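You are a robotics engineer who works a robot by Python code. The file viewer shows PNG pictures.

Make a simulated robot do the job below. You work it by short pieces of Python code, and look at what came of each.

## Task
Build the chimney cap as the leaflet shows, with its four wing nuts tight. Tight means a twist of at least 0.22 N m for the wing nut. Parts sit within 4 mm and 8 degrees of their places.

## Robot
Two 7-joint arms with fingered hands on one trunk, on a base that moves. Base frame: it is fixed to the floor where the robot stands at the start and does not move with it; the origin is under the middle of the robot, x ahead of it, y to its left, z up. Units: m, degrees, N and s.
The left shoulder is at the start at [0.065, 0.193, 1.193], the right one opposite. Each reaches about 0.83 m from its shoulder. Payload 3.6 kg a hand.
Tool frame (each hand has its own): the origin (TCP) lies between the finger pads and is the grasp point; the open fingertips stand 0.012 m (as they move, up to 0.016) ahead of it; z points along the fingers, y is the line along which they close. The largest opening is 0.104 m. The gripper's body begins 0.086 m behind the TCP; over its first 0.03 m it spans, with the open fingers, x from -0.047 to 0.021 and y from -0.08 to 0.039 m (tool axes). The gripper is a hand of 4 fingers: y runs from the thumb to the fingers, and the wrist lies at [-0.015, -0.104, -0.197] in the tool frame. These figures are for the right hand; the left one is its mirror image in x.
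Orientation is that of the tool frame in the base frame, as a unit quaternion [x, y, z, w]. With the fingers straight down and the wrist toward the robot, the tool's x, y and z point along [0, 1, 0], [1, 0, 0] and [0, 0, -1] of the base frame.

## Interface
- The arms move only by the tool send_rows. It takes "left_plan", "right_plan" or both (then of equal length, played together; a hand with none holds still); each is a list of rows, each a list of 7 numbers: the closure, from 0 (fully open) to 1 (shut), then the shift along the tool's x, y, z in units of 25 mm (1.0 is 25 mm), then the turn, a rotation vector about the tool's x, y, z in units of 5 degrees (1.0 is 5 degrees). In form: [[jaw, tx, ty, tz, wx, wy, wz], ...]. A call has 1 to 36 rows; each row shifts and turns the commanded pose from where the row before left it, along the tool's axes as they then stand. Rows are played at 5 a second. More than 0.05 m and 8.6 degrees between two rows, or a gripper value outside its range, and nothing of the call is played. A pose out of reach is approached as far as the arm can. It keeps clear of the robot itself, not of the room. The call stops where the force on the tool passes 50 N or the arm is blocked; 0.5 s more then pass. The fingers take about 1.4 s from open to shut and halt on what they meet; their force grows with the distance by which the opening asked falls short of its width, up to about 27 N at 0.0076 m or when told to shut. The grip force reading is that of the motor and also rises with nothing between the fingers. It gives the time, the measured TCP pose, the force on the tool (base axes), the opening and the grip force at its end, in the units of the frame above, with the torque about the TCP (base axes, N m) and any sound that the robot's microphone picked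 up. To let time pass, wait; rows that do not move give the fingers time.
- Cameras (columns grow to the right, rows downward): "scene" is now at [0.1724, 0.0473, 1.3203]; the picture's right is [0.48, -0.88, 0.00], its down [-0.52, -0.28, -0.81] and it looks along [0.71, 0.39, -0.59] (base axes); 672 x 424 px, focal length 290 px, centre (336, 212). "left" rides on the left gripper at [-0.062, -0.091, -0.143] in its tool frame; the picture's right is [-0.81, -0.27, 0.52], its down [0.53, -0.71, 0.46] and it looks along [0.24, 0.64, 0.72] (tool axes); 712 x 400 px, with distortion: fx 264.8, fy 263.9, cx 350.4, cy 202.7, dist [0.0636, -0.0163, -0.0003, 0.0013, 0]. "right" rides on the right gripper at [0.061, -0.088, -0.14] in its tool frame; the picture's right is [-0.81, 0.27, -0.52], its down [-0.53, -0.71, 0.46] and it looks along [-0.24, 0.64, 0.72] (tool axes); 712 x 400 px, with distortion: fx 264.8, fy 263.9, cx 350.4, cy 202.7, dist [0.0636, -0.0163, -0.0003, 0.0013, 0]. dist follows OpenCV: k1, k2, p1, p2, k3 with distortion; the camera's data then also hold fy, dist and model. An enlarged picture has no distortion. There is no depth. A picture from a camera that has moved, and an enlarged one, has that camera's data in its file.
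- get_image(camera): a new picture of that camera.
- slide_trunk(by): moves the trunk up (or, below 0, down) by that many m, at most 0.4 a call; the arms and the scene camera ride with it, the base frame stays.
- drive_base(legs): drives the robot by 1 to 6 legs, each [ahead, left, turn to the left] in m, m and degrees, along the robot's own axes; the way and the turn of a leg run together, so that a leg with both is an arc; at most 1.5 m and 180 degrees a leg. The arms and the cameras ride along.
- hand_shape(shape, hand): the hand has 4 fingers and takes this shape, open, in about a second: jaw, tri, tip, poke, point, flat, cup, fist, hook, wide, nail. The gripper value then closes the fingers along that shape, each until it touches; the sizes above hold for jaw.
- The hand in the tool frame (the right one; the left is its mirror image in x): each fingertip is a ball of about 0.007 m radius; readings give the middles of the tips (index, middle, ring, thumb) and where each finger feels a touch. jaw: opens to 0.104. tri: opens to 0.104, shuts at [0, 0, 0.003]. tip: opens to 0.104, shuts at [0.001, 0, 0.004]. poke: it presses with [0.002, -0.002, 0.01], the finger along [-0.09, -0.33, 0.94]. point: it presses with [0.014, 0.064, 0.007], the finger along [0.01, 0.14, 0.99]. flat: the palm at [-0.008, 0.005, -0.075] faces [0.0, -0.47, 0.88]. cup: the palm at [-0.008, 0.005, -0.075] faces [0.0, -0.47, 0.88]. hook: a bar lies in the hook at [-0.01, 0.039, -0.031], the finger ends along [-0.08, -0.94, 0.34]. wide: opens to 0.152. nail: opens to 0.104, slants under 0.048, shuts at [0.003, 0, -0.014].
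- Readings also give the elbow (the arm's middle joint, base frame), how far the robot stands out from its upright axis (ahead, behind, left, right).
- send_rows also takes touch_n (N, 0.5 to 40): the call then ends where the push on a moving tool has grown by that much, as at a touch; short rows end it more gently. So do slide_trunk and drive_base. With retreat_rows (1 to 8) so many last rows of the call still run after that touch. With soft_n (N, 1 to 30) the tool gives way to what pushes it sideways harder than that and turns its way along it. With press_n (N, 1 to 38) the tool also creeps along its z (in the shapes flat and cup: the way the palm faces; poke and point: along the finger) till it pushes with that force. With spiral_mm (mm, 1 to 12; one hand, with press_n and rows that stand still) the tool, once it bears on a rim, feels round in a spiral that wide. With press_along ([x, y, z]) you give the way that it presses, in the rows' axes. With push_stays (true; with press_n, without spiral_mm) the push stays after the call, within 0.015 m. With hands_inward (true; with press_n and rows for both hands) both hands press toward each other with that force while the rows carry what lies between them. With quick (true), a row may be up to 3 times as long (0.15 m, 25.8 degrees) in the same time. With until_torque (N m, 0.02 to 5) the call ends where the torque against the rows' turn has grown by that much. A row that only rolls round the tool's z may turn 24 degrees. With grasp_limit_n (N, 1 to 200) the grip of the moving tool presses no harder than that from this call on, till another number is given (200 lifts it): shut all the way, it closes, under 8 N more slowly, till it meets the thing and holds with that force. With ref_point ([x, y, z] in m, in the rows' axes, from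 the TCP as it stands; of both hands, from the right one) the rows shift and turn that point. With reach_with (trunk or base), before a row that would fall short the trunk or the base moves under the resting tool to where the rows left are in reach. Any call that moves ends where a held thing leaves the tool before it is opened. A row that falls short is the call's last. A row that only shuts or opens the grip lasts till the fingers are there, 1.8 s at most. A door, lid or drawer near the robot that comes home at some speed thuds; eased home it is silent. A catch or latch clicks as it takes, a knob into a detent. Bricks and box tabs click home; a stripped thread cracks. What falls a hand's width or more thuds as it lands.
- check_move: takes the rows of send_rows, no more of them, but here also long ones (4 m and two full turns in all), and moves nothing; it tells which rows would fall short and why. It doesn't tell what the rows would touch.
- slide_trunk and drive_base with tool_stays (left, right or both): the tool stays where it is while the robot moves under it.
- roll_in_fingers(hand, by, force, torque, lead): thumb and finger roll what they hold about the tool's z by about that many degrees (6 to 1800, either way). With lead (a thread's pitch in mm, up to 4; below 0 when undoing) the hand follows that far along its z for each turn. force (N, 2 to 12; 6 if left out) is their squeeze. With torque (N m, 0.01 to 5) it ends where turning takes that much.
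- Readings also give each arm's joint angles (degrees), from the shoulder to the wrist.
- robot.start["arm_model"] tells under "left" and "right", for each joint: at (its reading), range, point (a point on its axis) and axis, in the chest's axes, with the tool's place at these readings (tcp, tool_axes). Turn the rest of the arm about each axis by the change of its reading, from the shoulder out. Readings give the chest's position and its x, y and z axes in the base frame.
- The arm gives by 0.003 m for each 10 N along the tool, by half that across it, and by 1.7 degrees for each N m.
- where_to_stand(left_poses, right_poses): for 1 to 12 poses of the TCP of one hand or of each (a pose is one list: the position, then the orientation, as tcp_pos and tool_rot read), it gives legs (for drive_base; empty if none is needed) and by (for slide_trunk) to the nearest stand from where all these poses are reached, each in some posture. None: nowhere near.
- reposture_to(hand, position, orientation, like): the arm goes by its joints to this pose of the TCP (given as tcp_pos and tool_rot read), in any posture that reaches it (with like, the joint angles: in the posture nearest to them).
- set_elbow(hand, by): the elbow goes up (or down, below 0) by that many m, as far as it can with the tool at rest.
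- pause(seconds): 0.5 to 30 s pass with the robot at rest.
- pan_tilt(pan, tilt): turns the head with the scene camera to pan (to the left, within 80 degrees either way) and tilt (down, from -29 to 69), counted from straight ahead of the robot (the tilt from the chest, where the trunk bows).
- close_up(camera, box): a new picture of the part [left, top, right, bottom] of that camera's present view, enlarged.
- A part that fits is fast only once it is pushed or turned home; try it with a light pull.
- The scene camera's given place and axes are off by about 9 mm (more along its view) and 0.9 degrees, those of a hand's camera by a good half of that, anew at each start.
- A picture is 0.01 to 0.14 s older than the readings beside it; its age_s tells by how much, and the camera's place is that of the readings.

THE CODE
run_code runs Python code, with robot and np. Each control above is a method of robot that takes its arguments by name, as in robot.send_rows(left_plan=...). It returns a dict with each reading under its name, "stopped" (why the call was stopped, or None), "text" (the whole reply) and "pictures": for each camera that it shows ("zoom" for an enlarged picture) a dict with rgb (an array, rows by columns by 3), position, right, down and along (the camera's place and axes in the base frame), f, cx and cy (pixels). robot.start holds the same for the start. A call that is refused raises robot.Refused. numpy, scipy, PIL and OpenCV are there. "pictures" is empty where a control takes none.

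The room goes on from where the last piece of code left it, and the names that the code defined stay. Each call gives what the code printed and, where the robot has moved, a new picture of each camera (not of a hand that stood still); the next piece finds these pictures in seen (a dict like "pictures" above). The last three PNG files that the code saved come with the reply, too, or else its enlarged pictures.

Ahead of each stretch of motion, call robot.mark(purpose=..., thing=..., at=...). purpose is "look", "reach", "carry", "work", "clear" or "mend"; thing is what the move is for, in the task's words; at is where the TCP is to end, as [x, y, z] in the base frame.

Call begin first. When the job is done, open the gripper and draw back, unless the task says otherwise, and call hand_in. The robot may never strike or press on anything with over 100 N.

Request:
begin()

```text
The code runs in /workdir/runs/start0.
clock: 0.0
left_tcp_pos: [0.4194, 0.4345, 1.2013]
left_tool_rot: [0.707, 0.707, 0.0, 0.0]
left_ft_force: [-0.2, -0.5, 0.5]
left_torque: [-0.01, 0.03, 0.0]
left_width: 0.1037
left_finger_force: 0.0
left_shape: jaw
left_fingertips: [[-0.0057, 0.0574, 0.003], [0.0117, 0.0586, 0.0045], [0.0285, 0.0599, 0.0005], [0.0006, -0.0586, 0.0016]]
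left_joint angles: [47.3, 96.6, 13.0, 104.8, 95.4, -85.6, 16.3]
left_elbow: [0.0758, 0.502, 1.2433]
right_tcp_pos: [0.3559, -0.0072, 1.1213]
right_tool_rot: [0.707, 0.707, 0.0, 0.0]
right_ft_force: [-0.3, -0.2, 0.6]
right_torque: [-0.01, -0.02, -0.02]
right_width: 0.1034
right_finger_force: 0.0
right_shape: jaw
right_fingertips: [[0.0061, 0.0575, 0.0032], [-0.0112, 0.059, 0.0041], [-0.0283, 0.059, 0.0002], [0.0003, -0.0589, 0.0022]]
right_joint angles: [128.9, 22.8, -71.3, 135.6, -100.0, 111.6, -72.8]
right_elbow: [0.3553, -0.2875, 1.2686]
trunk travel left (down, up): [-0.425, 0.111]
robot x, y, heading: [-0.0001, -0.0011, -0.0]
stands out: [0.495, 0.26, 0.564, 0.359]
chest position: [0.0468, -0.0001, 1.201]
chest axes: [[0.8987, 0.0, -0.4386], [0.0, 1.0, 0.0], [0.4386, 0.0, 0.8987]]
head pan, tilt: [28.9, 36.1]
at 0 s; pictures: scene, right, left
```

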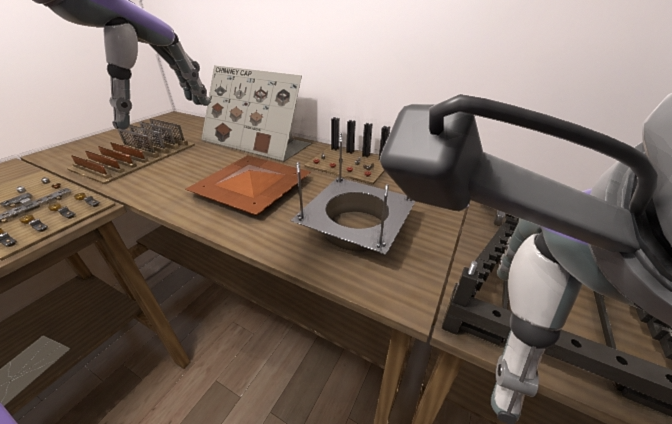

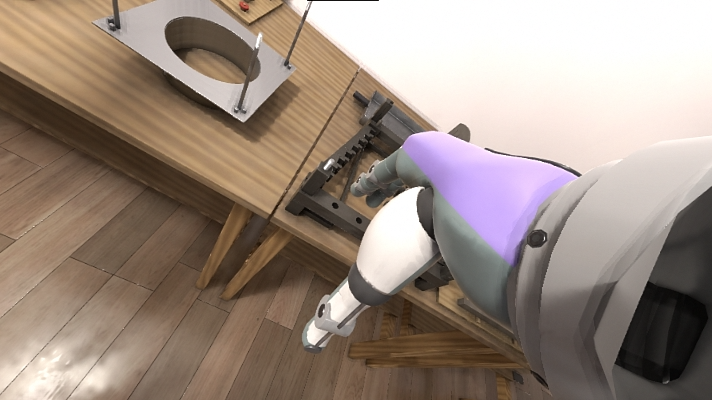

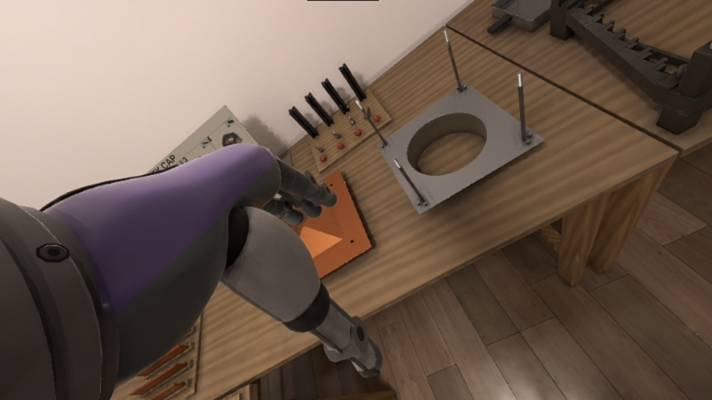

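```python
from PIL import Image
import numpy as np
def save(r,name,cam='zoom'):
    Image.fromarray(r['pictures'][cam]['rgb']).save(name)
r=robot.close_up(camera='scene',box=[190,55,320,170]); save(r,'a.png'); print(r['text']); print(r['pictures']['zoom']['rgb'].shape)
r=robot.close_up(camera='scene',box=[290,100,430,200]); save(r,'b.png')
r=robot.close_up(camera='scene',box=[50,100,210,200]); save(r,'c.png')
print(robot.start.keys())
print(robot.start['arm_model'])
print({k:(v if k!='rgb' else v.shape) for k,v in robot.start['pictures']['scene'].items()})
```

```text
3.69 times; it has an f, cx and cy of its own
(424, 672, 3)
dict_keys(['stopped', 'text', 'clock', 'left_tcp_pos', 'left_tool_rot', 'left_ft_force', 'left_torque', 'left_width', 'left_finger_force', 'left_shape', 'left_fingertips', 'left_joint angles', 'left_elbow', 'right_tcp_pos', 'right_tool_rot', 'right_ft_force', 'right_torque', 'right_width', 'right_finger_force', 'right_shape', 'right_fingertips', 'right_joint angles', 'right_elbow', 'trunk travel left (down, up)', 'robot x, y, heading', 'stands out', 'chest position', 'chest axes', 'head pan, tilt', 'pictures', 'arm_model'])
{'left': {'at': [47.27, 96.58, 13.0, 104.85, 95.37, -85.64, 16.3], 'range': [[-66.0, 170.0], [-23.0, 147.0], [-147.0, 147.0], [2.0, 144.0], [-164.0, 164.0], [-115.0, 115.0], [-172.0, 172.0]], 'point': [[0.02, 0.1246, 0.0], [0.02, 0.1926, 0.0], [0.0121, 0.2856, 0.0073], [0.0082, 0.5018, 0.0495], [0.0558, 0.5039, 0.1336], [0.1542, 0.4491, 0.2939], [0.2032, 0.4492, 0.269]], 'axis': [[0.0, -1.0, 0.0], [0.6785, 0.0, 0.7346], [0.0842, -0.9934, -0.0777], [0.8636, 0.1116, -0.4916], [-0.502, 0.2794, -0.8185], [-0.1266, -0.9599, -0.2501], [-0.8912, -0.0007, 0.4536]], 'slides': [False, False, False, False, False, False, False], 'tcp': [0.3346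, 0.4343, 0.1625], 'tool_axes': [[-0.0008, 1.0, -0.0001], [0.8986, 0.0008, 0.4388], [0.4388, 0.0003, -0.8986]]}, 'right': {'at': [128.88, 22.8, -71.31, 135.59, -100.01, 111.65, -72.76], 'range': [[-66.0, 170.0], [-23.0, 147.0], [-147.0, 147.0], [2.0, 144.0], [-164.0, 164.0], [-115.0, 115.0], [-172.0, 172.0]], 'point': [[0.02, -0.1246, 0.0], [0.02, -0.1926, 0.0], [0.0872, -0.2289, 0.0542], [0.2464, -0.2881, 0.1945], [0.221, -0.1959, 0.2092], [0.1322, -0.0221, 0.194], [0.1812, -0.0221, 0.169]], 'axis': [[0.0, -1.0, 0.0], [0.6277, 0.0, -0.7785], [0.7176, -0.3875, 0.5787], [-0.6913, -0.2955, 0.6594], [-0.4535, 0.8879, -0.0776], [-0.4339, -0.296, -0.851], [0.8909, -0.0002, -0.4542]], 'slides': [False, False, False, False, False, False, False], 'tcp': [0.3125, -0.0071, 0.0625], 'tool_axes': [[0.0003, 1.0, 0.0003], [0.8989, -0.0005, 0.4381], [0.4381, 0.0001, -0.8989]]}}
{'position': array([0.1724, 0.0473, 1.3203]), 'right': array([ 0.4838, -0.8752,  0.    ]), 'down': array([-0.5152, -0.2848, -0.8084]), 'along': array([ 0.7075,  0.3911, -0.5886]), 'f': 289.8, 'cx': 336.0, 'cy': 212.0, 'age_s': 0.098, 'rgb': (424, 672, 3)}
at 0 s; pictures: a.png, b.png, c.png
```

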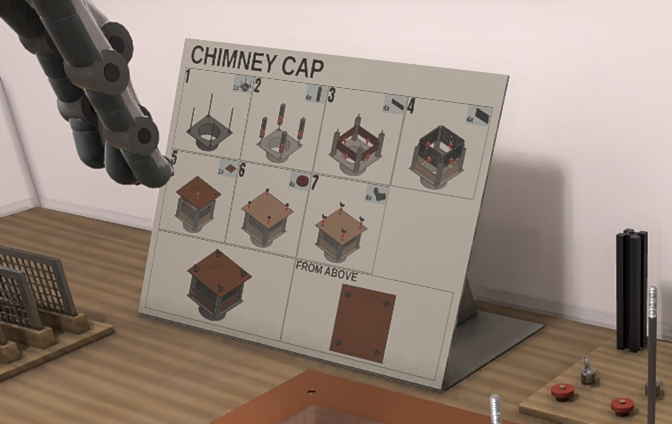

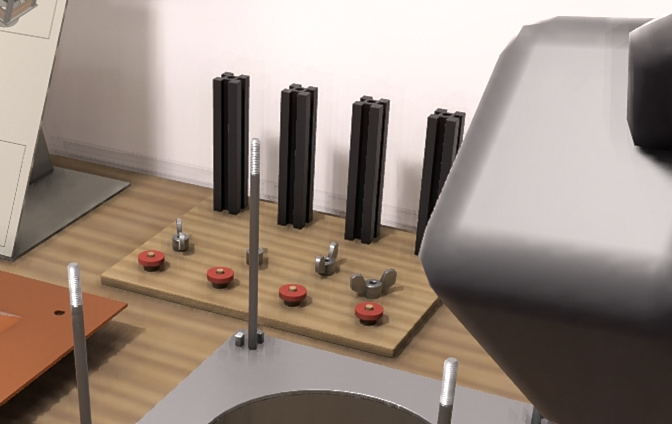

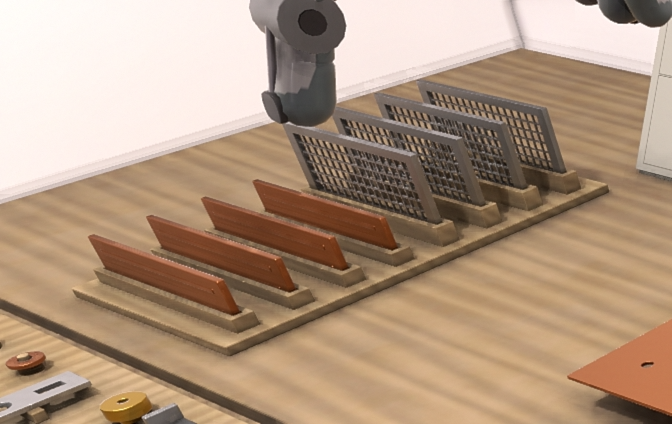

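```python
def zoom(cam,box,name,up=1.5):
    r=robot.close_up(camera=cam,box=box)
    p=r['pictures']['zoom']
    im=Image.fromarray(p['rgb']); 
    if up!=1: im=im.resize((int(im.width*up),int(im.height*up)),Image.LANCZOS)
    im.save(name); return p
zoom('scene',[210,72,258,104],'a.png',2)
zoom('scene',[252,76,302,110],'b.png',2)
zoom('scene',[208,96,270,130],'c.png',2)
```

```text
at 0 s; pictures: a.png, b.png, c.png
```

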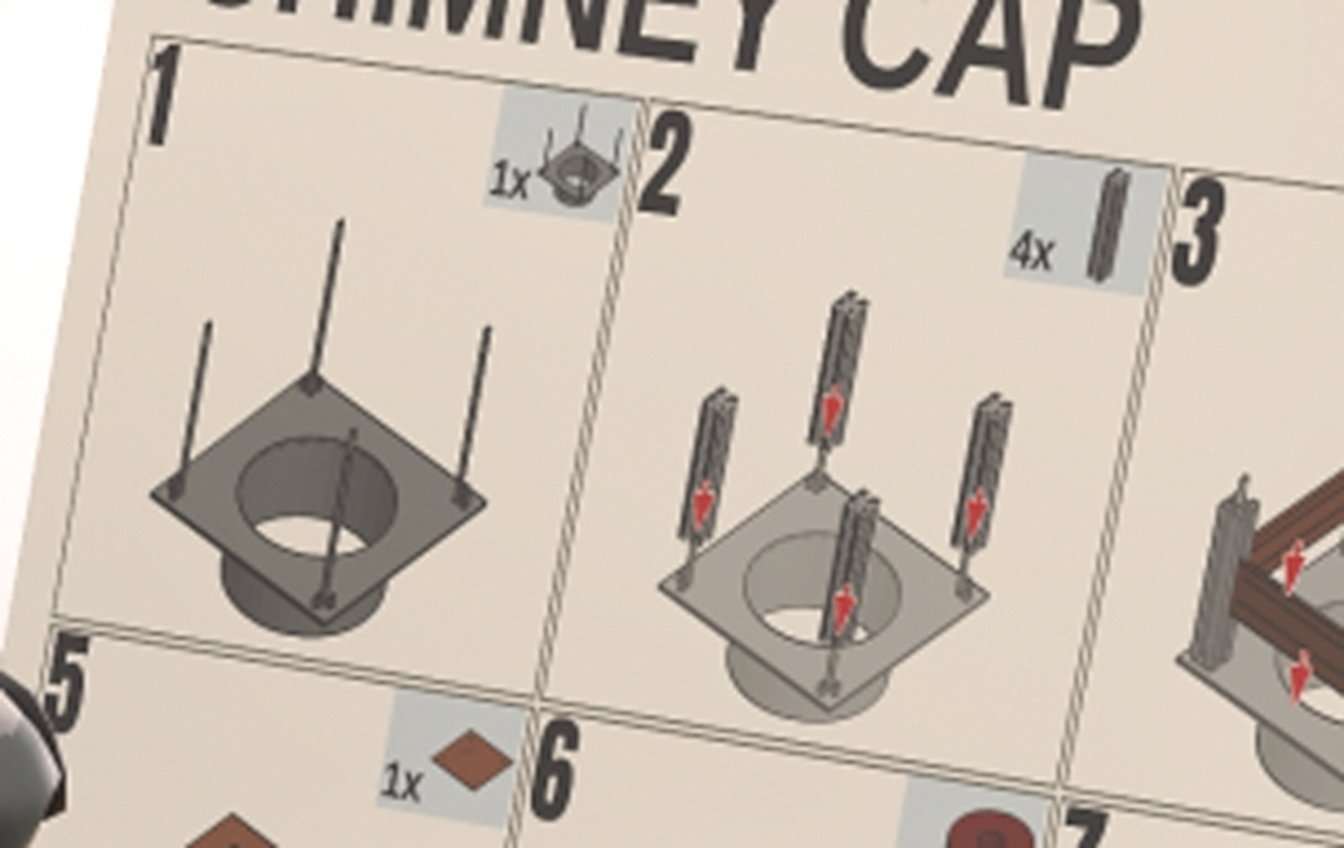

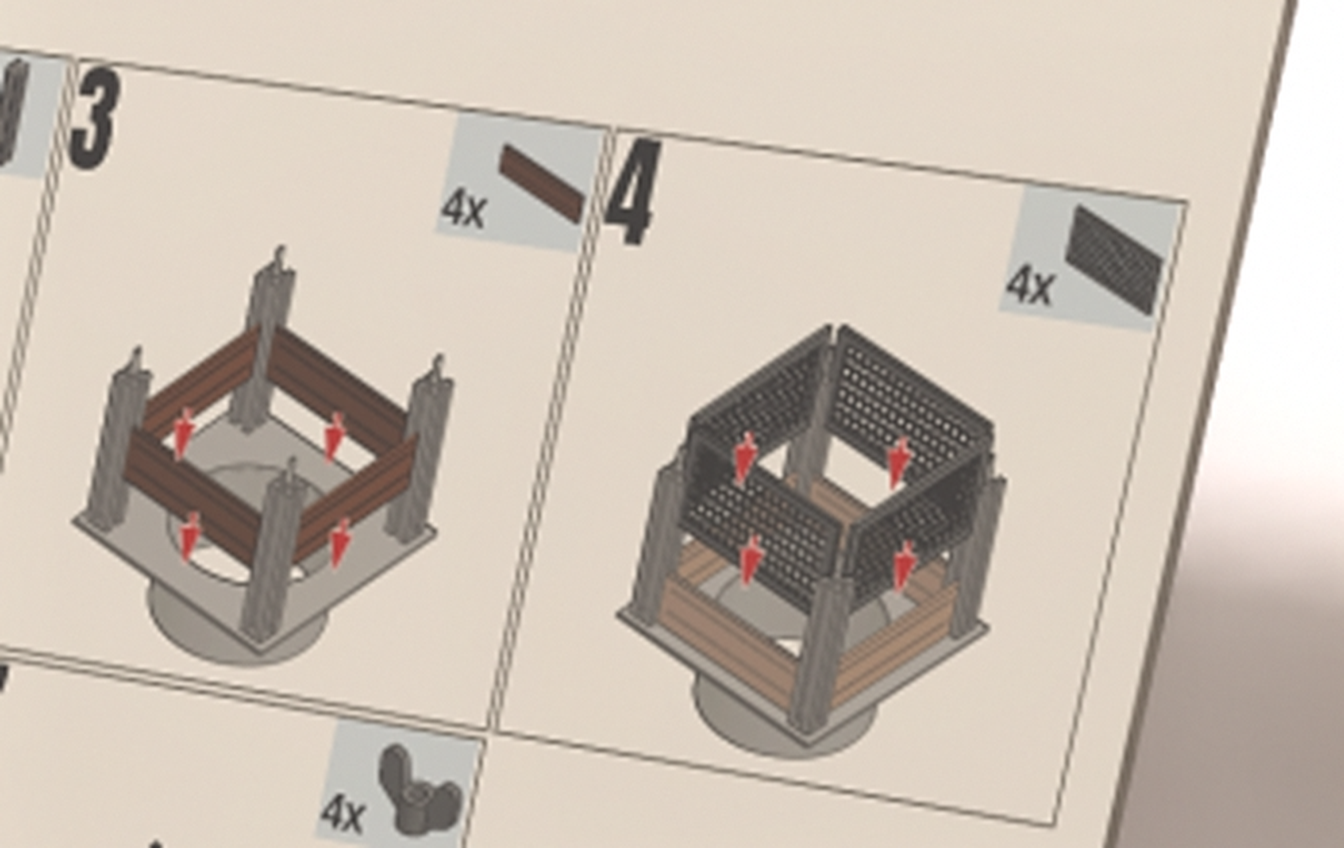

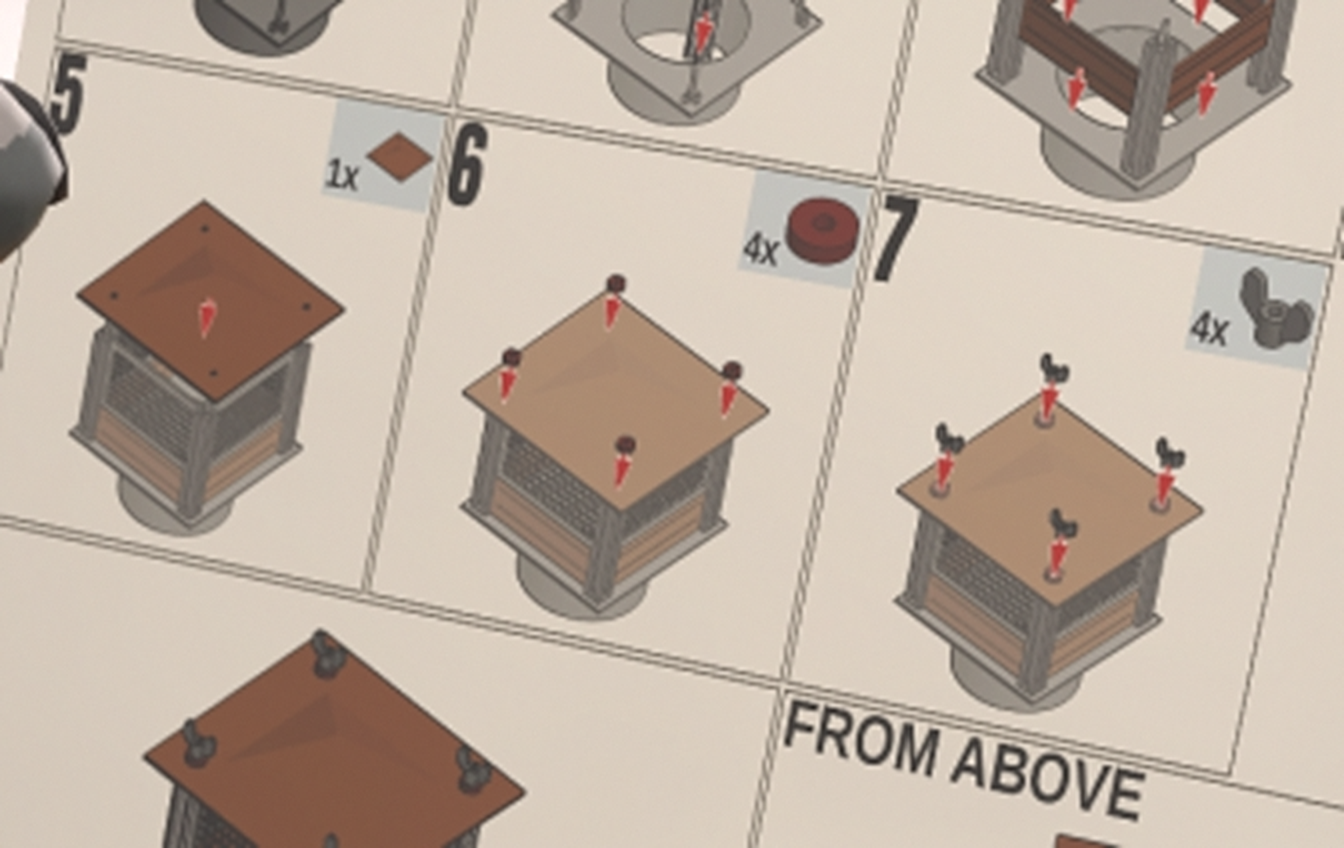

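```python
zoom('scene',[205,118,285,165],'a.png',2)
zoom('scene',[280,130,430,260],'b.png',2)
zoom('scene',[180,145,320,225],'c.png',2)
```

```text
at 0 s; pictures: a.png, b.png, c.png
```

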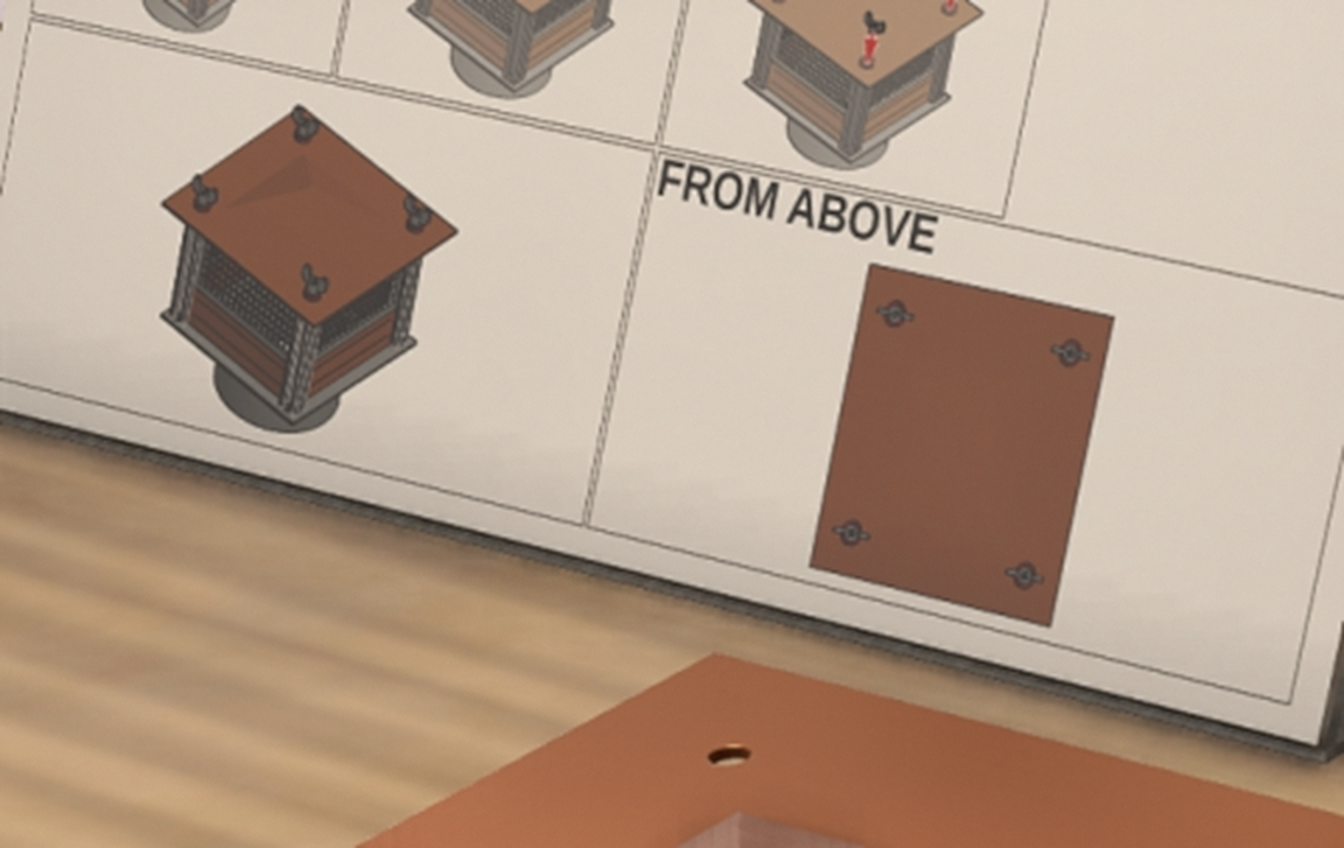

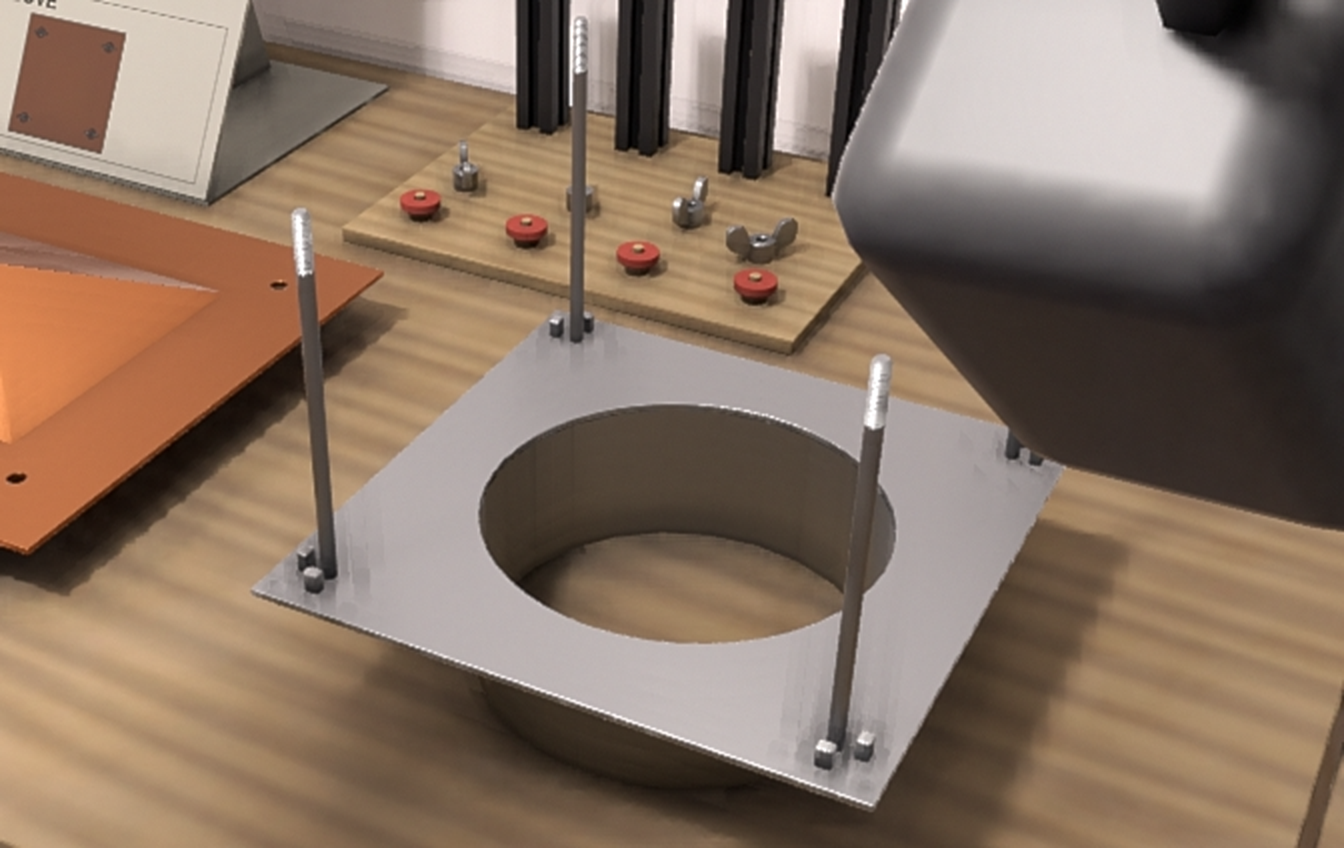

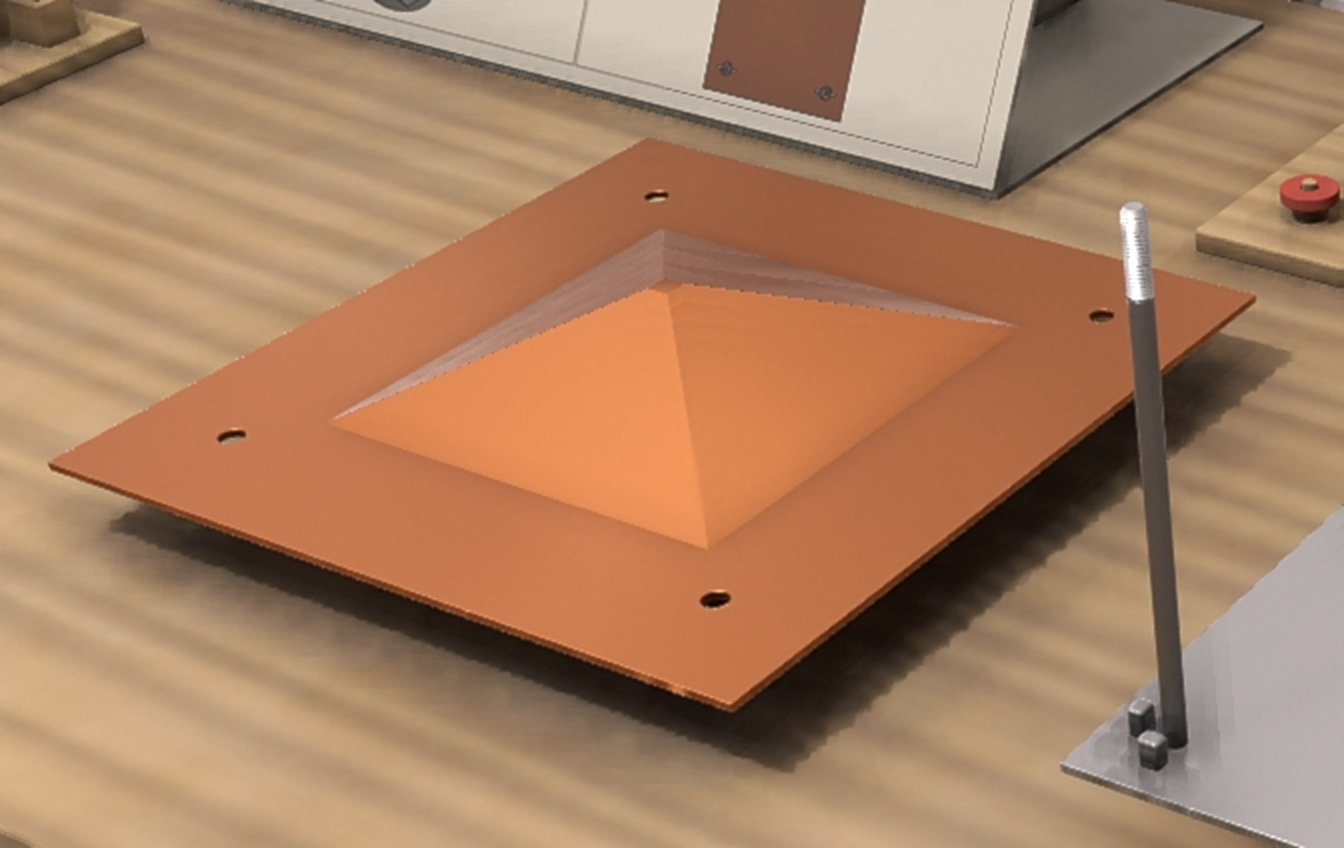

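```python
import cv2, pickle
from scipy.spatial.transform import Rotation as Rot
np.set_printoptions(precision=4,suppress=True,linewidth=160)
P={}
def Z(cam,box,key,name=None,up=2):
    r=robot.close_up(camera=cam,box=[int(round(b)) for b in box])
    p=dict(r['pictures']['zoom']); p['up']=up; P[key]=p
    if name:
        im=Image.fromarray(p['rgb']); im=im.resize((int(im.width*up),int(im.height*up)),Image.LANCZOS); im.save(name)
    return p
def ray(p,uv):
    if isinstance(p,str): p=P[p]
    up=p.get('up',1)
    u,v=(uv[0]+0.5)/up-0.5,(uv[1]+0.5)/up-0.5
    if 'dist' in p and p['dist'] is not None and np.any(np.array(p['dist'])!=0):
        K=np.array([[p['f'],0,p['cx']],[0,p.get('fy',p['f']),p['cy']],[0,0,1]])
        x,y=cv2.undistortPoints(np.array([[[u,v]]],float),K,np.array(p['dist'],float))[0,0]
    else:
        x=(u-p['cx'])/p['f']; y=(v-p['cy'])/p.get('fy',p['f'])
    d=np.array(p['along'])+x*np.array(p['right'])+y*np.array(p['down'])
    return np.array(p['position']),d/np.linalg.norm(d)
def tri(*obs):
    A=np.zeros((3,3));b=np.zeros(3);rs=[ray(p,uv) for p,uv in obs]
    for o,d in rs:
        M=np.eye(3)-np.outer(d,d);A+=M;b+=M@o
    X=np.linalg.solve(A,b)
    return X,np.array([np.linalg.norm(np.cross(X-o,d)) for o,d in rs])
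def onz(p,uv,z):
    o,d=ray(p,uv); return o+d*(z-o[2])/d[2]
def proj(p,X):
    if isinstance(p,str): p=P[p]
    up=p.get('up',1)
    q=np.array(X)-np.array(p['position']); x=q@p['right']/(q@p['along']); y=q@p['down']/(q@p['along'])
    if 'dist' in p and p['dist'] is not None:
        k1,k2,p1,p2,k3=p['dist']; r2=x*x+y*y; s=1+k1*r2+k2*r2*r2+k3*r2**3
        x,y=x*s+2*p1*x*y+p2*(r2+2*x*x), y*s+p1*(r2+2*y*y)+2*p2*x*y
    return (np.array([p['cx']+p['f']*x,p['cy']+p.get('fy',p['f'])*y])+0.5)*up-0.5
p=Z('left',[360,15,560,225],'L0','a.png'); print({k:(v if k!='rgb' else v.shape) for k,v in p.items()})
Z('right',[80,0,320,135],'R0','b.png')
Z('left',[275,55,405,180],'L1','c.png')
Z('scene',[280,130,430,260],'S0')
Z('scene',[180,145,320,225],'S1');
```

```text
{'position': array([0.3273, 0.3713, 1.3458]), 'right': array([-0.2749, -0.8104, -0.5175]), 'down': array([-0.7128,  0.533 , -0.4559]), 'along': array([ 0.6452,  0.2435, -0.7242]), 'f': 512.1, 'cx': 151.1, 'cy': 354.4, 'age_s': 0.097, 'rgb': (398, 712, 3), 'up': 2}
at 0 s; pictures: a.png, b.png, c.png
```

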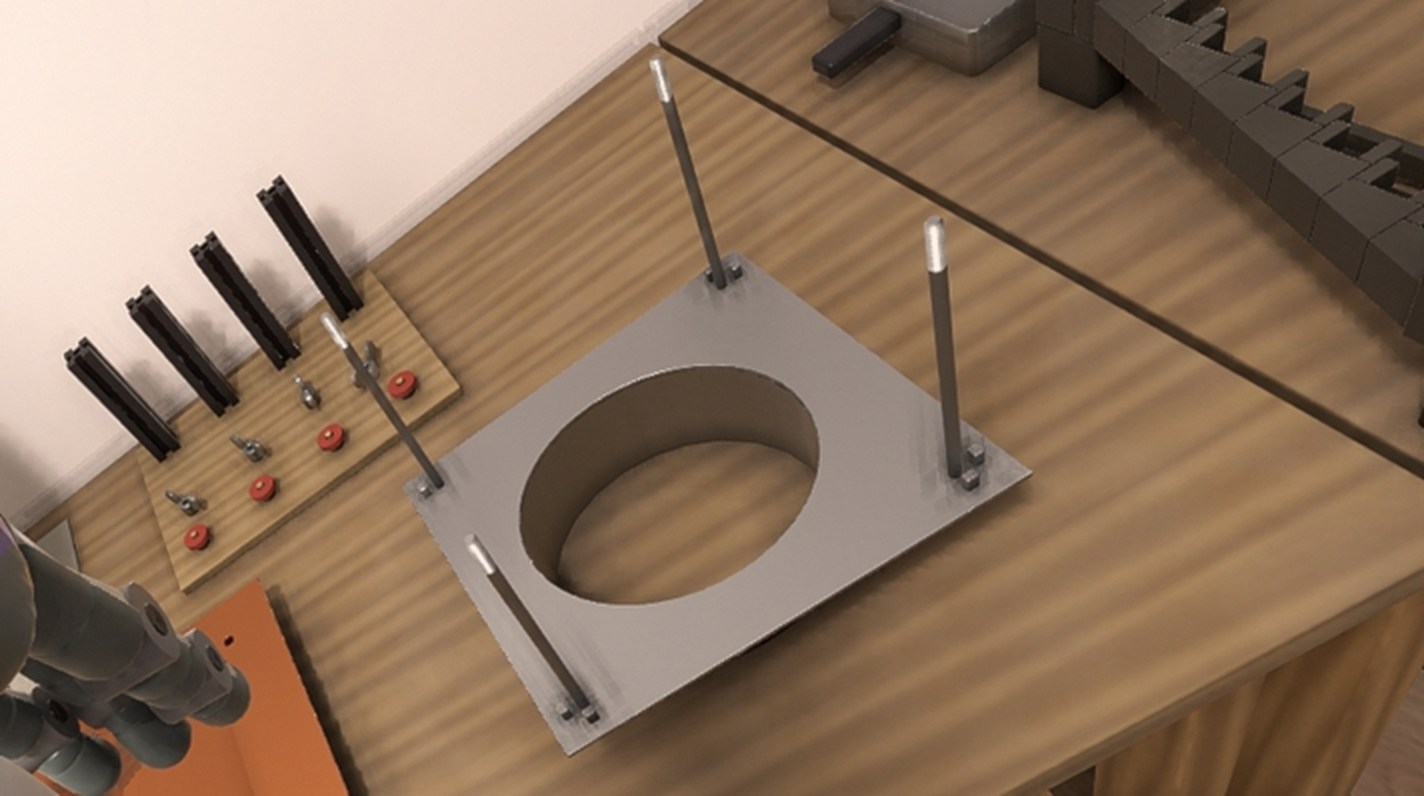

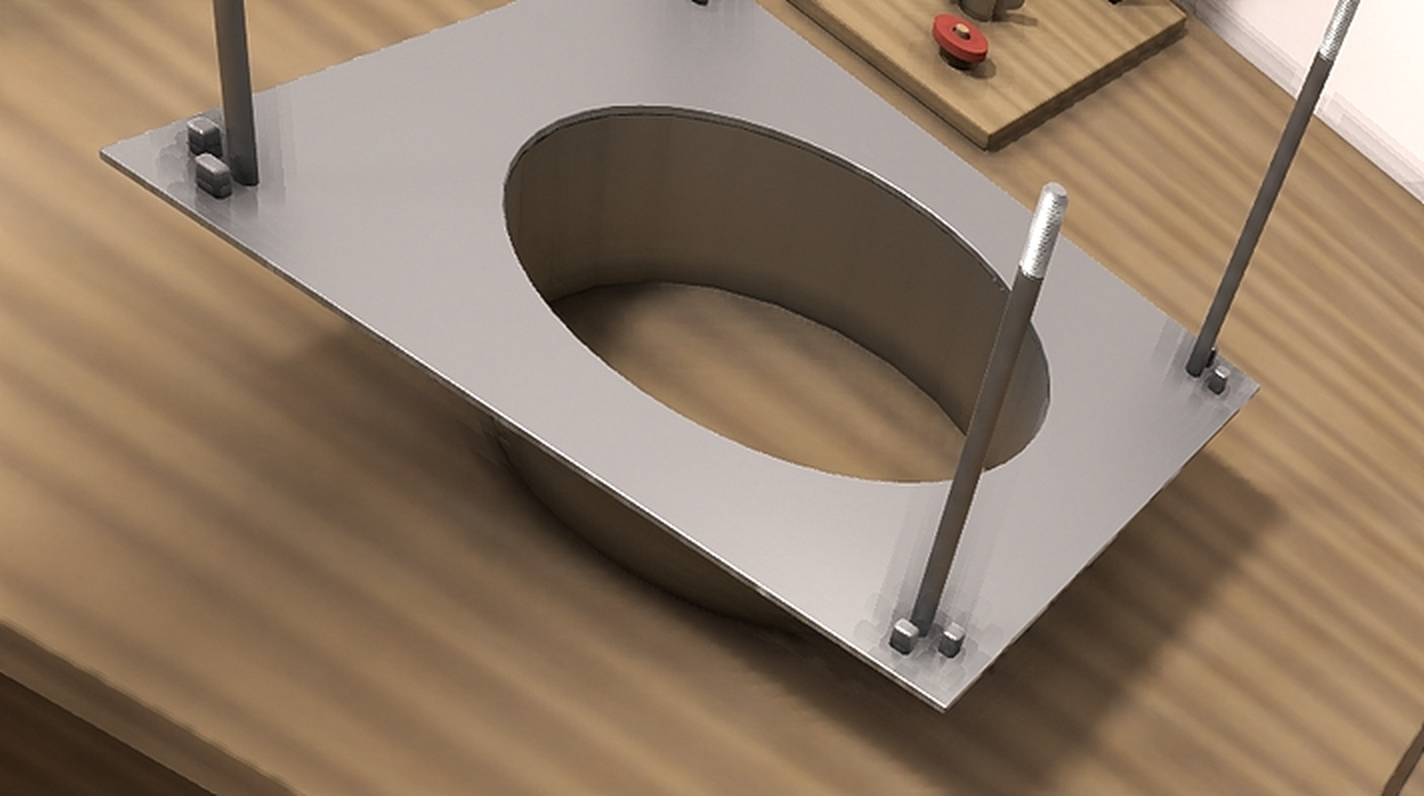

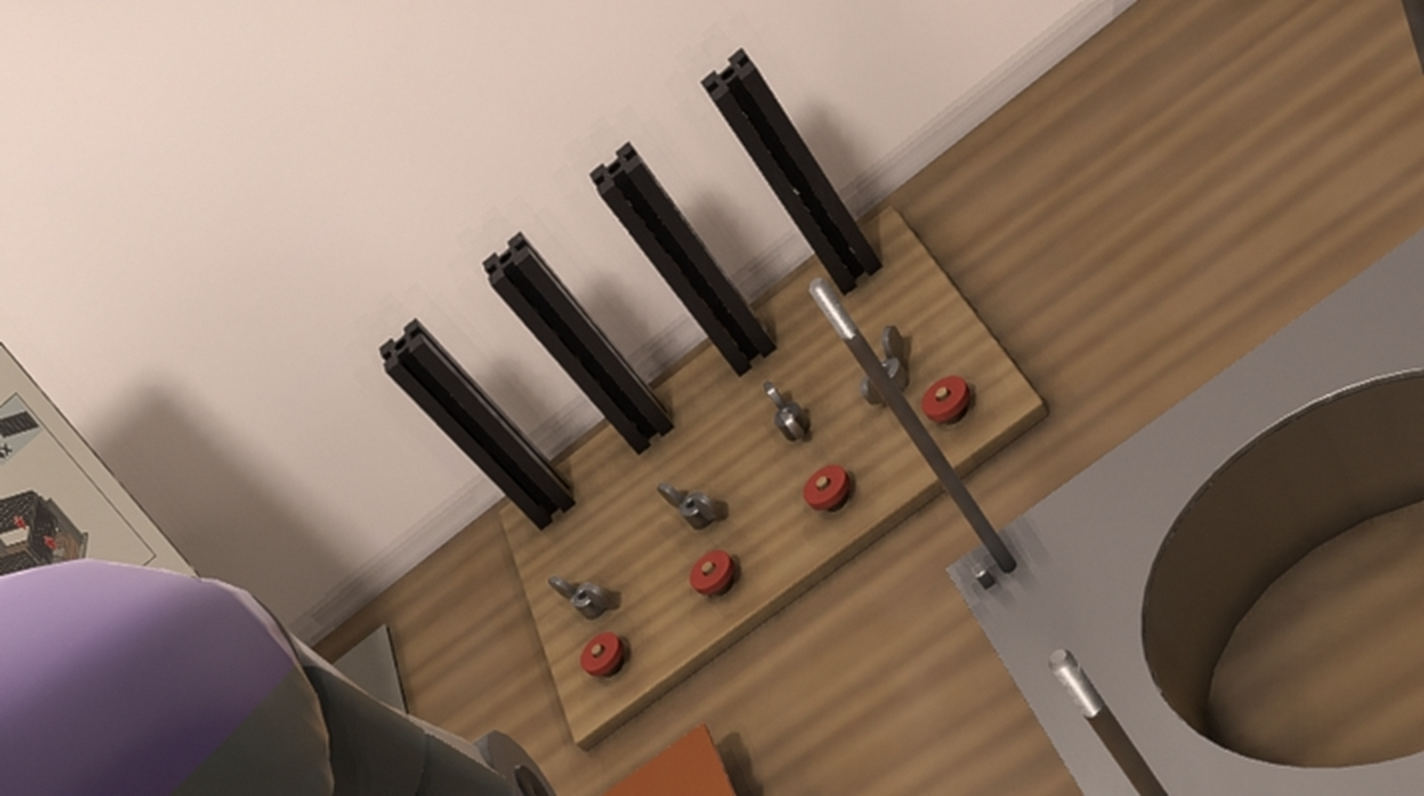

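```python
obs={
'Atip':[('S0',(301,214)),('L0',(471,539))],
'Btip':[('S0',(881,361)),('L0',(934,222)),('R0',(1055,190))],
'Dtip':[('S0',(580,20)),('L0',(326,317)),('L1',(818,284))],
'Abase':[('S0',(326,574)),('L0',(583,708)),('R0',(244,180))],
'Bbase':[('S0',(838,745)),('L0',(953,473)),('R0',(922,632))],
'Cbase':[('S0',(1013,455)),('L0',(721,285)),('R0',(1196,372))],
'Dbase':[('S0',(576,338)),('L0',(436,484))],
'Acor':[('S0',(252,591)),('L0',(569,753)),('R0',(100,151))],
'Bcor':[('S0',(875,805)),('L0',(1032,471)),('R0',(945,707))],
'Ccor':[('L0',(735,252)),('R0',(1260,387))],
'w1':[('S0',(420,196)),('L1',(598,650))],
'w2':[('S0',(526,221)),('L1',(707,568))],
'w3':[('S0',(638,248)),('L1',(823,482))],
'w4':[('S0',(755,276)),('L1',(942,394)),('R0',(963,29))],
'tray_fr':[('S0',(790,343)),('L1',(1046,405)),('R0',(988,137))],
'tray_fl':[('S0',(343,231)),('L1',(580,742))],
'roofFR':[('S0',(383,272)),('L1',(705,725))],
'roofholeFR':[('S0',(278,285)),('L0',(228,640))],
}
for k,o in obs.items(): print(k,*tri(*o))
```

```text
Atip [0.615  0.3807 1.0495] [0.002 0.002]
Btip [0.6253 0.1852 1.0433] [0.004  0.0004 0.0037]
Dtip [0.8065 0.3825 1.0498] [0.0022 0.0009 0.0014]
Abase [0.6246 0.3829 0.8965] [0.0075 0.001  0.0074]
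Bbase [0.6278 0.1852 0.8973] [0.0041 0.0003 0.0038]
Cbase [0.8211 0.1877 0.8988] [0.0037 0.0015 0.0027]
Dbase [0.8134 0.3856 0.9032] [0.0032 0.0032]
Acor [0.604  0.4009 0.8974] [0.008  0.0014 0.0067]
Bcor [0.6056 0.1646 0.8993] [0.0037 0.0004 0.0034]
Ccor [0.8425 0.1667 0.8969] [0.0003 0.0003]
w1 [0.9691 0.5655 0.8639] [0.004 0.004]
w2 [0.9724 0.5009 0.8628] [0.0037 0.0037]
w3 [0.9737 0.4346 0.8626] [0.0034 0.0034]
w4 [0.9857 0.3689 0.8561] [0.0057 0.0018 0.0043]
tray_fr [0.9525 0.3343 0.8428] [0.0056 0.0017 0.0042]
tray_fl [0.937  0.5948 0.8503] [0.0048 0.0048]
roofFR [0.8733 0.5272 0.8712] [0.0034 0.0034]
roofholeFR [0.8366 0.5642 0.8723] [0.0043 0.0043]
at 0 s; pictures: none, as the robot has not moved
```

```python
P['s']=dict(robot.start['pictures']['scene']);P['l']=dict(robot.start['pictures']['left']);P['r']=dict(robot.start['pictures']['right'])
print({k:(v if k!='rgb' else v.shape) for k,v in P['l'].items()})
zt=0.838
for n,uv in dict(frontR=(430,338),frontmid=(250,258),frontL=(122,206),farLfront=(20,158),backLcorner=(178,110),sideT1=(0,268),rack_near=(108,183),rack_far=(194,144),rack_nearL=(68,170)).items(): print(n,onz('s',uv,zt))
for n,uv in dict(frontR=(678,150),frontmid=(400,300),backR=(446,28)).items(): print(n,onz('l',uv,zt))
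Z('scene',[55,110,200,190],'S2','a.png')
Z('left',[120,300,260,400],'L2','b.png')
Z('scene',[0,140,300,424],'S3','c.png');
```

```text
{'position': array([0.3273, 0.3713, 1.3458]), 'right': array([-0.2749, -0.8104, -0.5175]), 'down': array([-0.7128,  0.533 , -0.4559]), 'along': array([ 0.6452,  0.2435, -0.7242]), 'f': 264.8, 'cx': 350.4, 'cy': 202.7, 'fy': 263.9, 'dist': array([ 0.0636, -0.0163, -0.0003,  0.0013,  0.    ]), 'model': 'radial', 'age_s': 0.097, 'rgb': (400, 712, 3)}
frontR [0.501  0.0388 0.838 ]
frontmid [0.4968 0.4547 0.838 ]
frontL [0.4768 0.9272 0.838 ]
farLfront [0.4763 1.5874 0.838 ]
backLcorner [1.1638 1.5835 0.838 ]
sideT1 [0.2028 0.922  0.838 ]
rack_near [0.5319 1.1    0.838 ]
rack_far [0.8873 1.1194 0.838 ]
rack_nearL [0.5149 1.3176 0.838 ]
frontR [0.515  0.0437 0.838 ]
frontmid [0.4993 0.5195 0.838 ]
backR [1.1622 0.0544 0.838 ]
at 0 s; pictures: a.png, b.png, c.png
```

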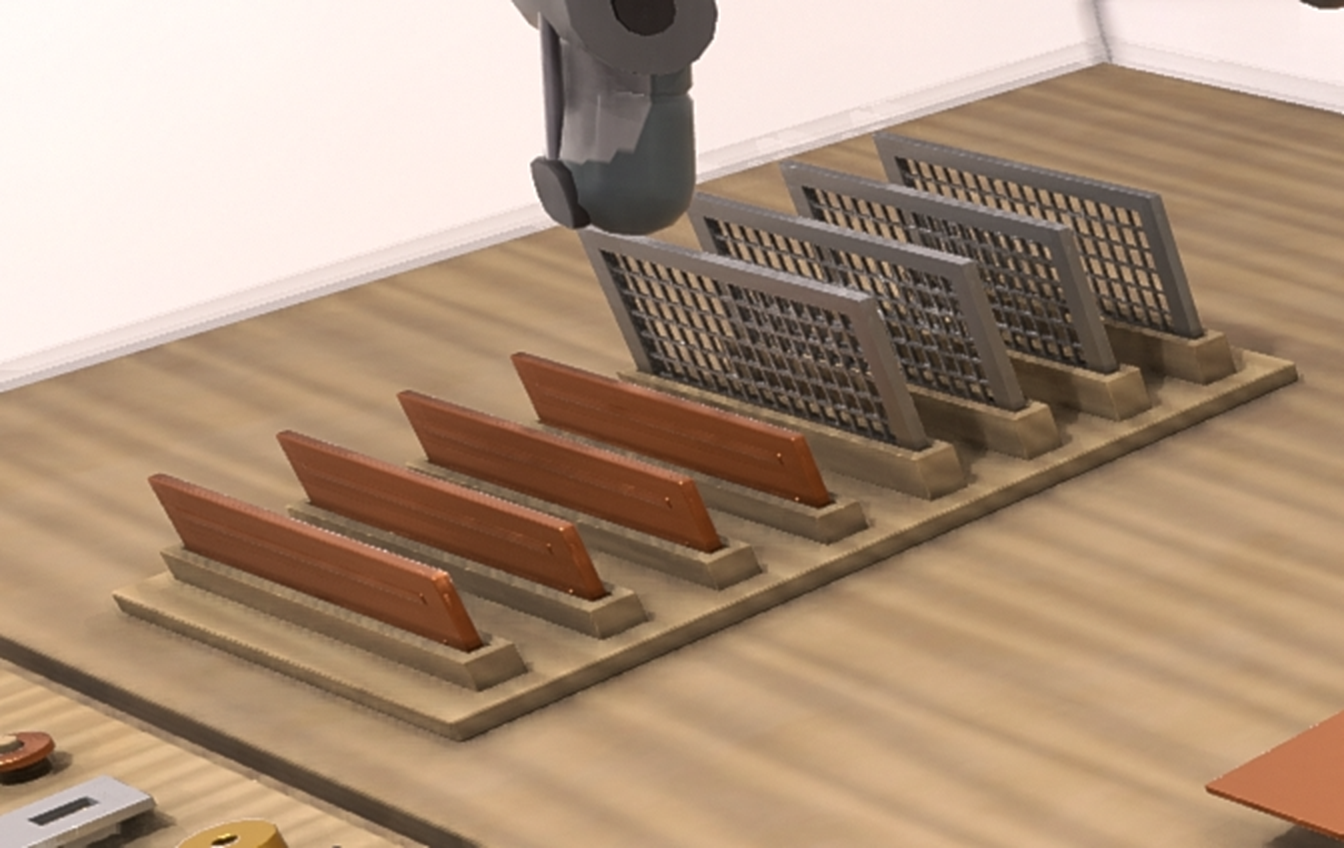

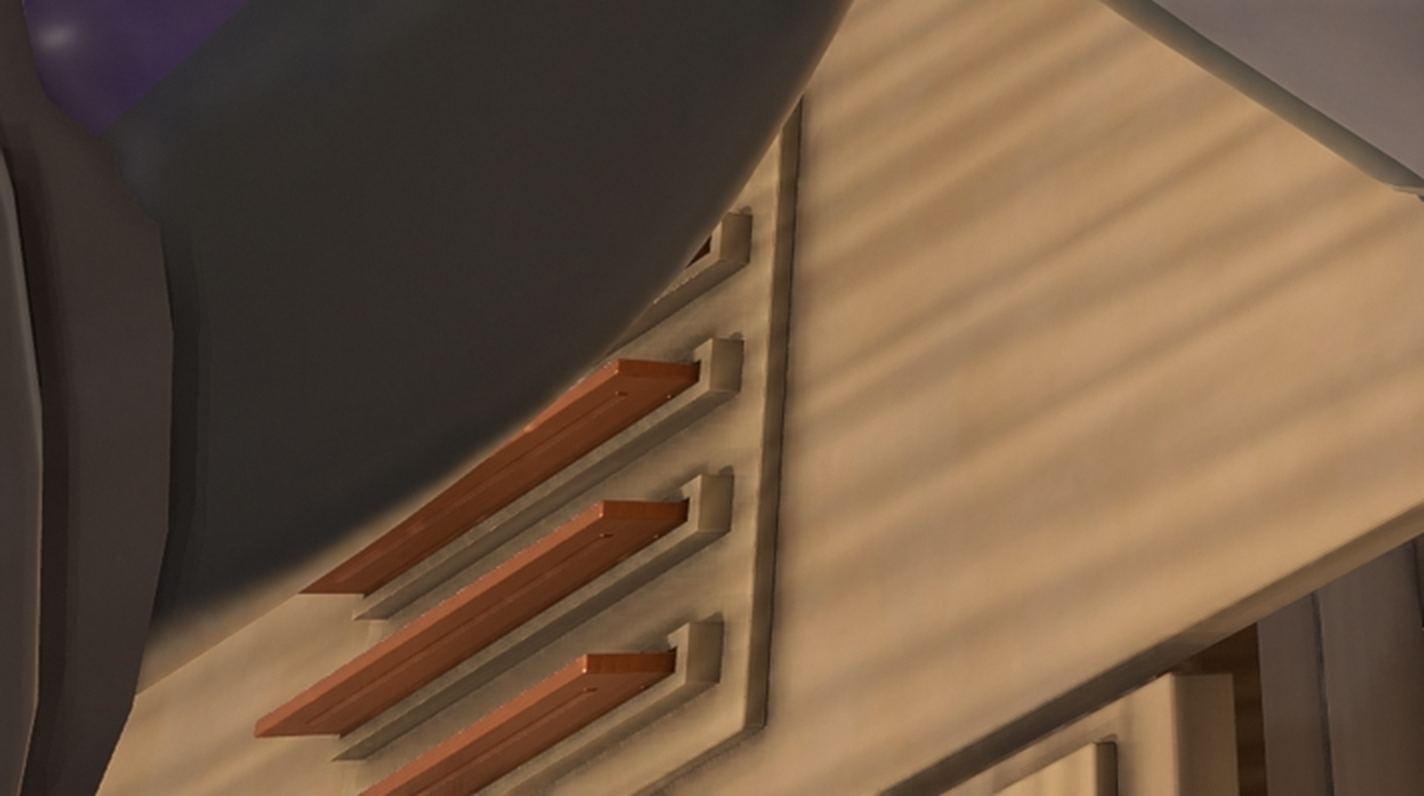

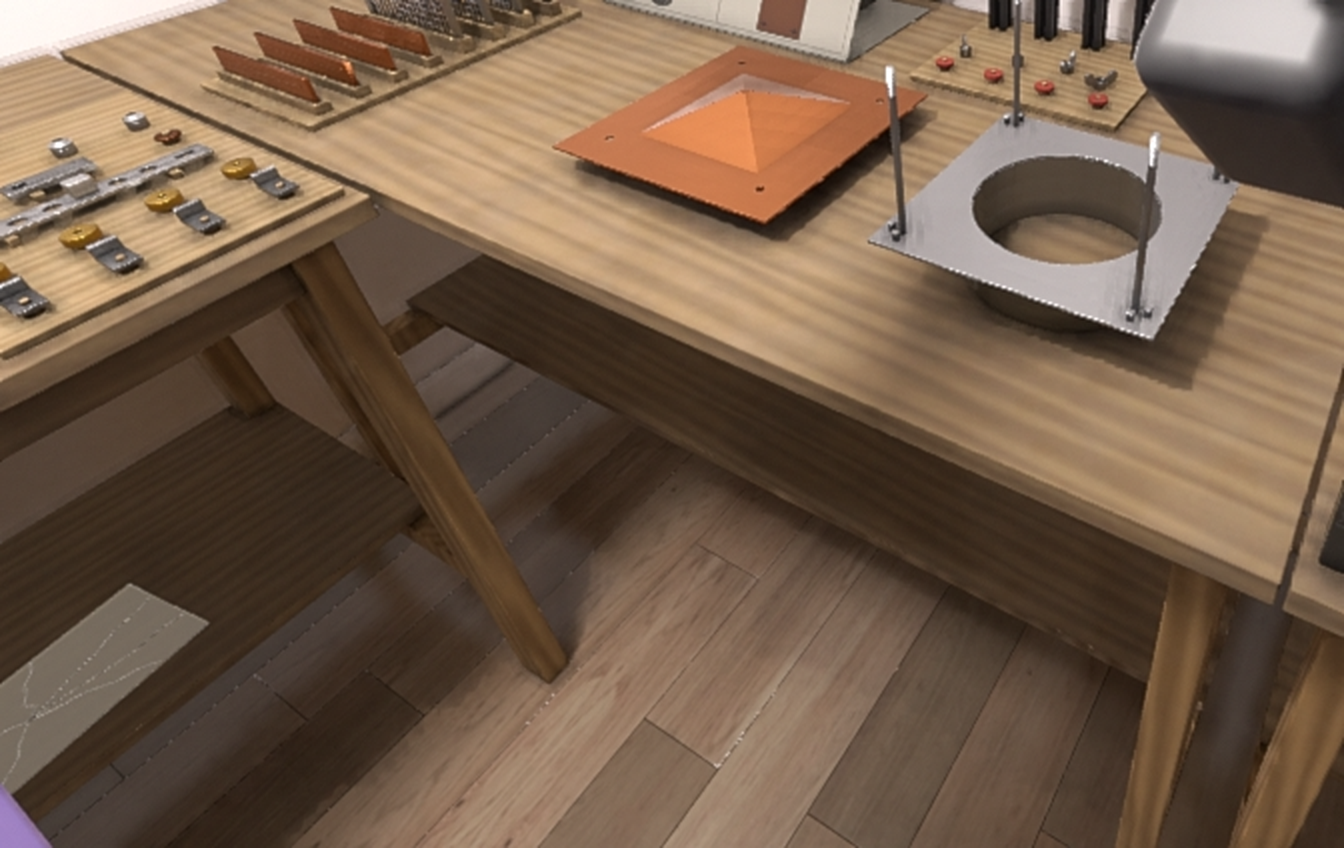

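```python
for k,o in {
'p1tr':[('S2',(443,572)),('L2',(585,660))],
'p2tr':[('S2',(564,523)),('L2',(602,507))],
'p3tr':[('S2',(688,480)),('L2',(618,364))],
'p2tl':[('S2',(283,432)),('L2',(256,730))],
'rackc':[('S2',(458,727)),('L2',(744,726))],
'p1br':[('S2',(476,648)),('L2',(676,660))],
}.items(): print(k,*tri(*o))
Z('scene',[290,100,430,200],'S4','a.png')
for k,o in {
'post1top':[('S4',(463,153)),('L1',(402,346))],
'post2top':[('S4',(598,174)),('L1',(505,257))],
'post3top':[('S4',(741,199)),('L1',(614,168))],
'post4top':[('S4',(893,224)),('L1',(726,74))],
}.items(): print(k,*tri(*o))
Z('left',[283,98,313,122],'L3','b.png')
Z('scene',[326,112,362,130],'S5','c.png');
```

```text
p1tr [0.5538 1.1153 0.8876] [0.0067 0.0067]
p2tr [0.5945 1.1106 0.8908] [0.0073 0.0073]
p3tr [0.64   1.1146 0.8883] [0.0068 0.0068]
p2tl [0.5942 1.3051 0.8827] [0.0072 0.0072]
rackc [0.5324 1.1081 0.838 ] [0.0065 0.0065]
p1br [0.5524 1.1148 0.8586] [0.0074 0.0074]
post1top [1.1071 0.5656 0.9738] [0.0026 0.0026]
post2top [1.1078 0.5004 0.9751] [0.0027 0.0027]
post3top [1.1106 0.4357 0.974 ] [0.0024 0.0024]
post4top [1.1158 0.3707 0.9728] [0.0021 0.0021]
at 0 s; pictures: a.png, b.png, c.png
```

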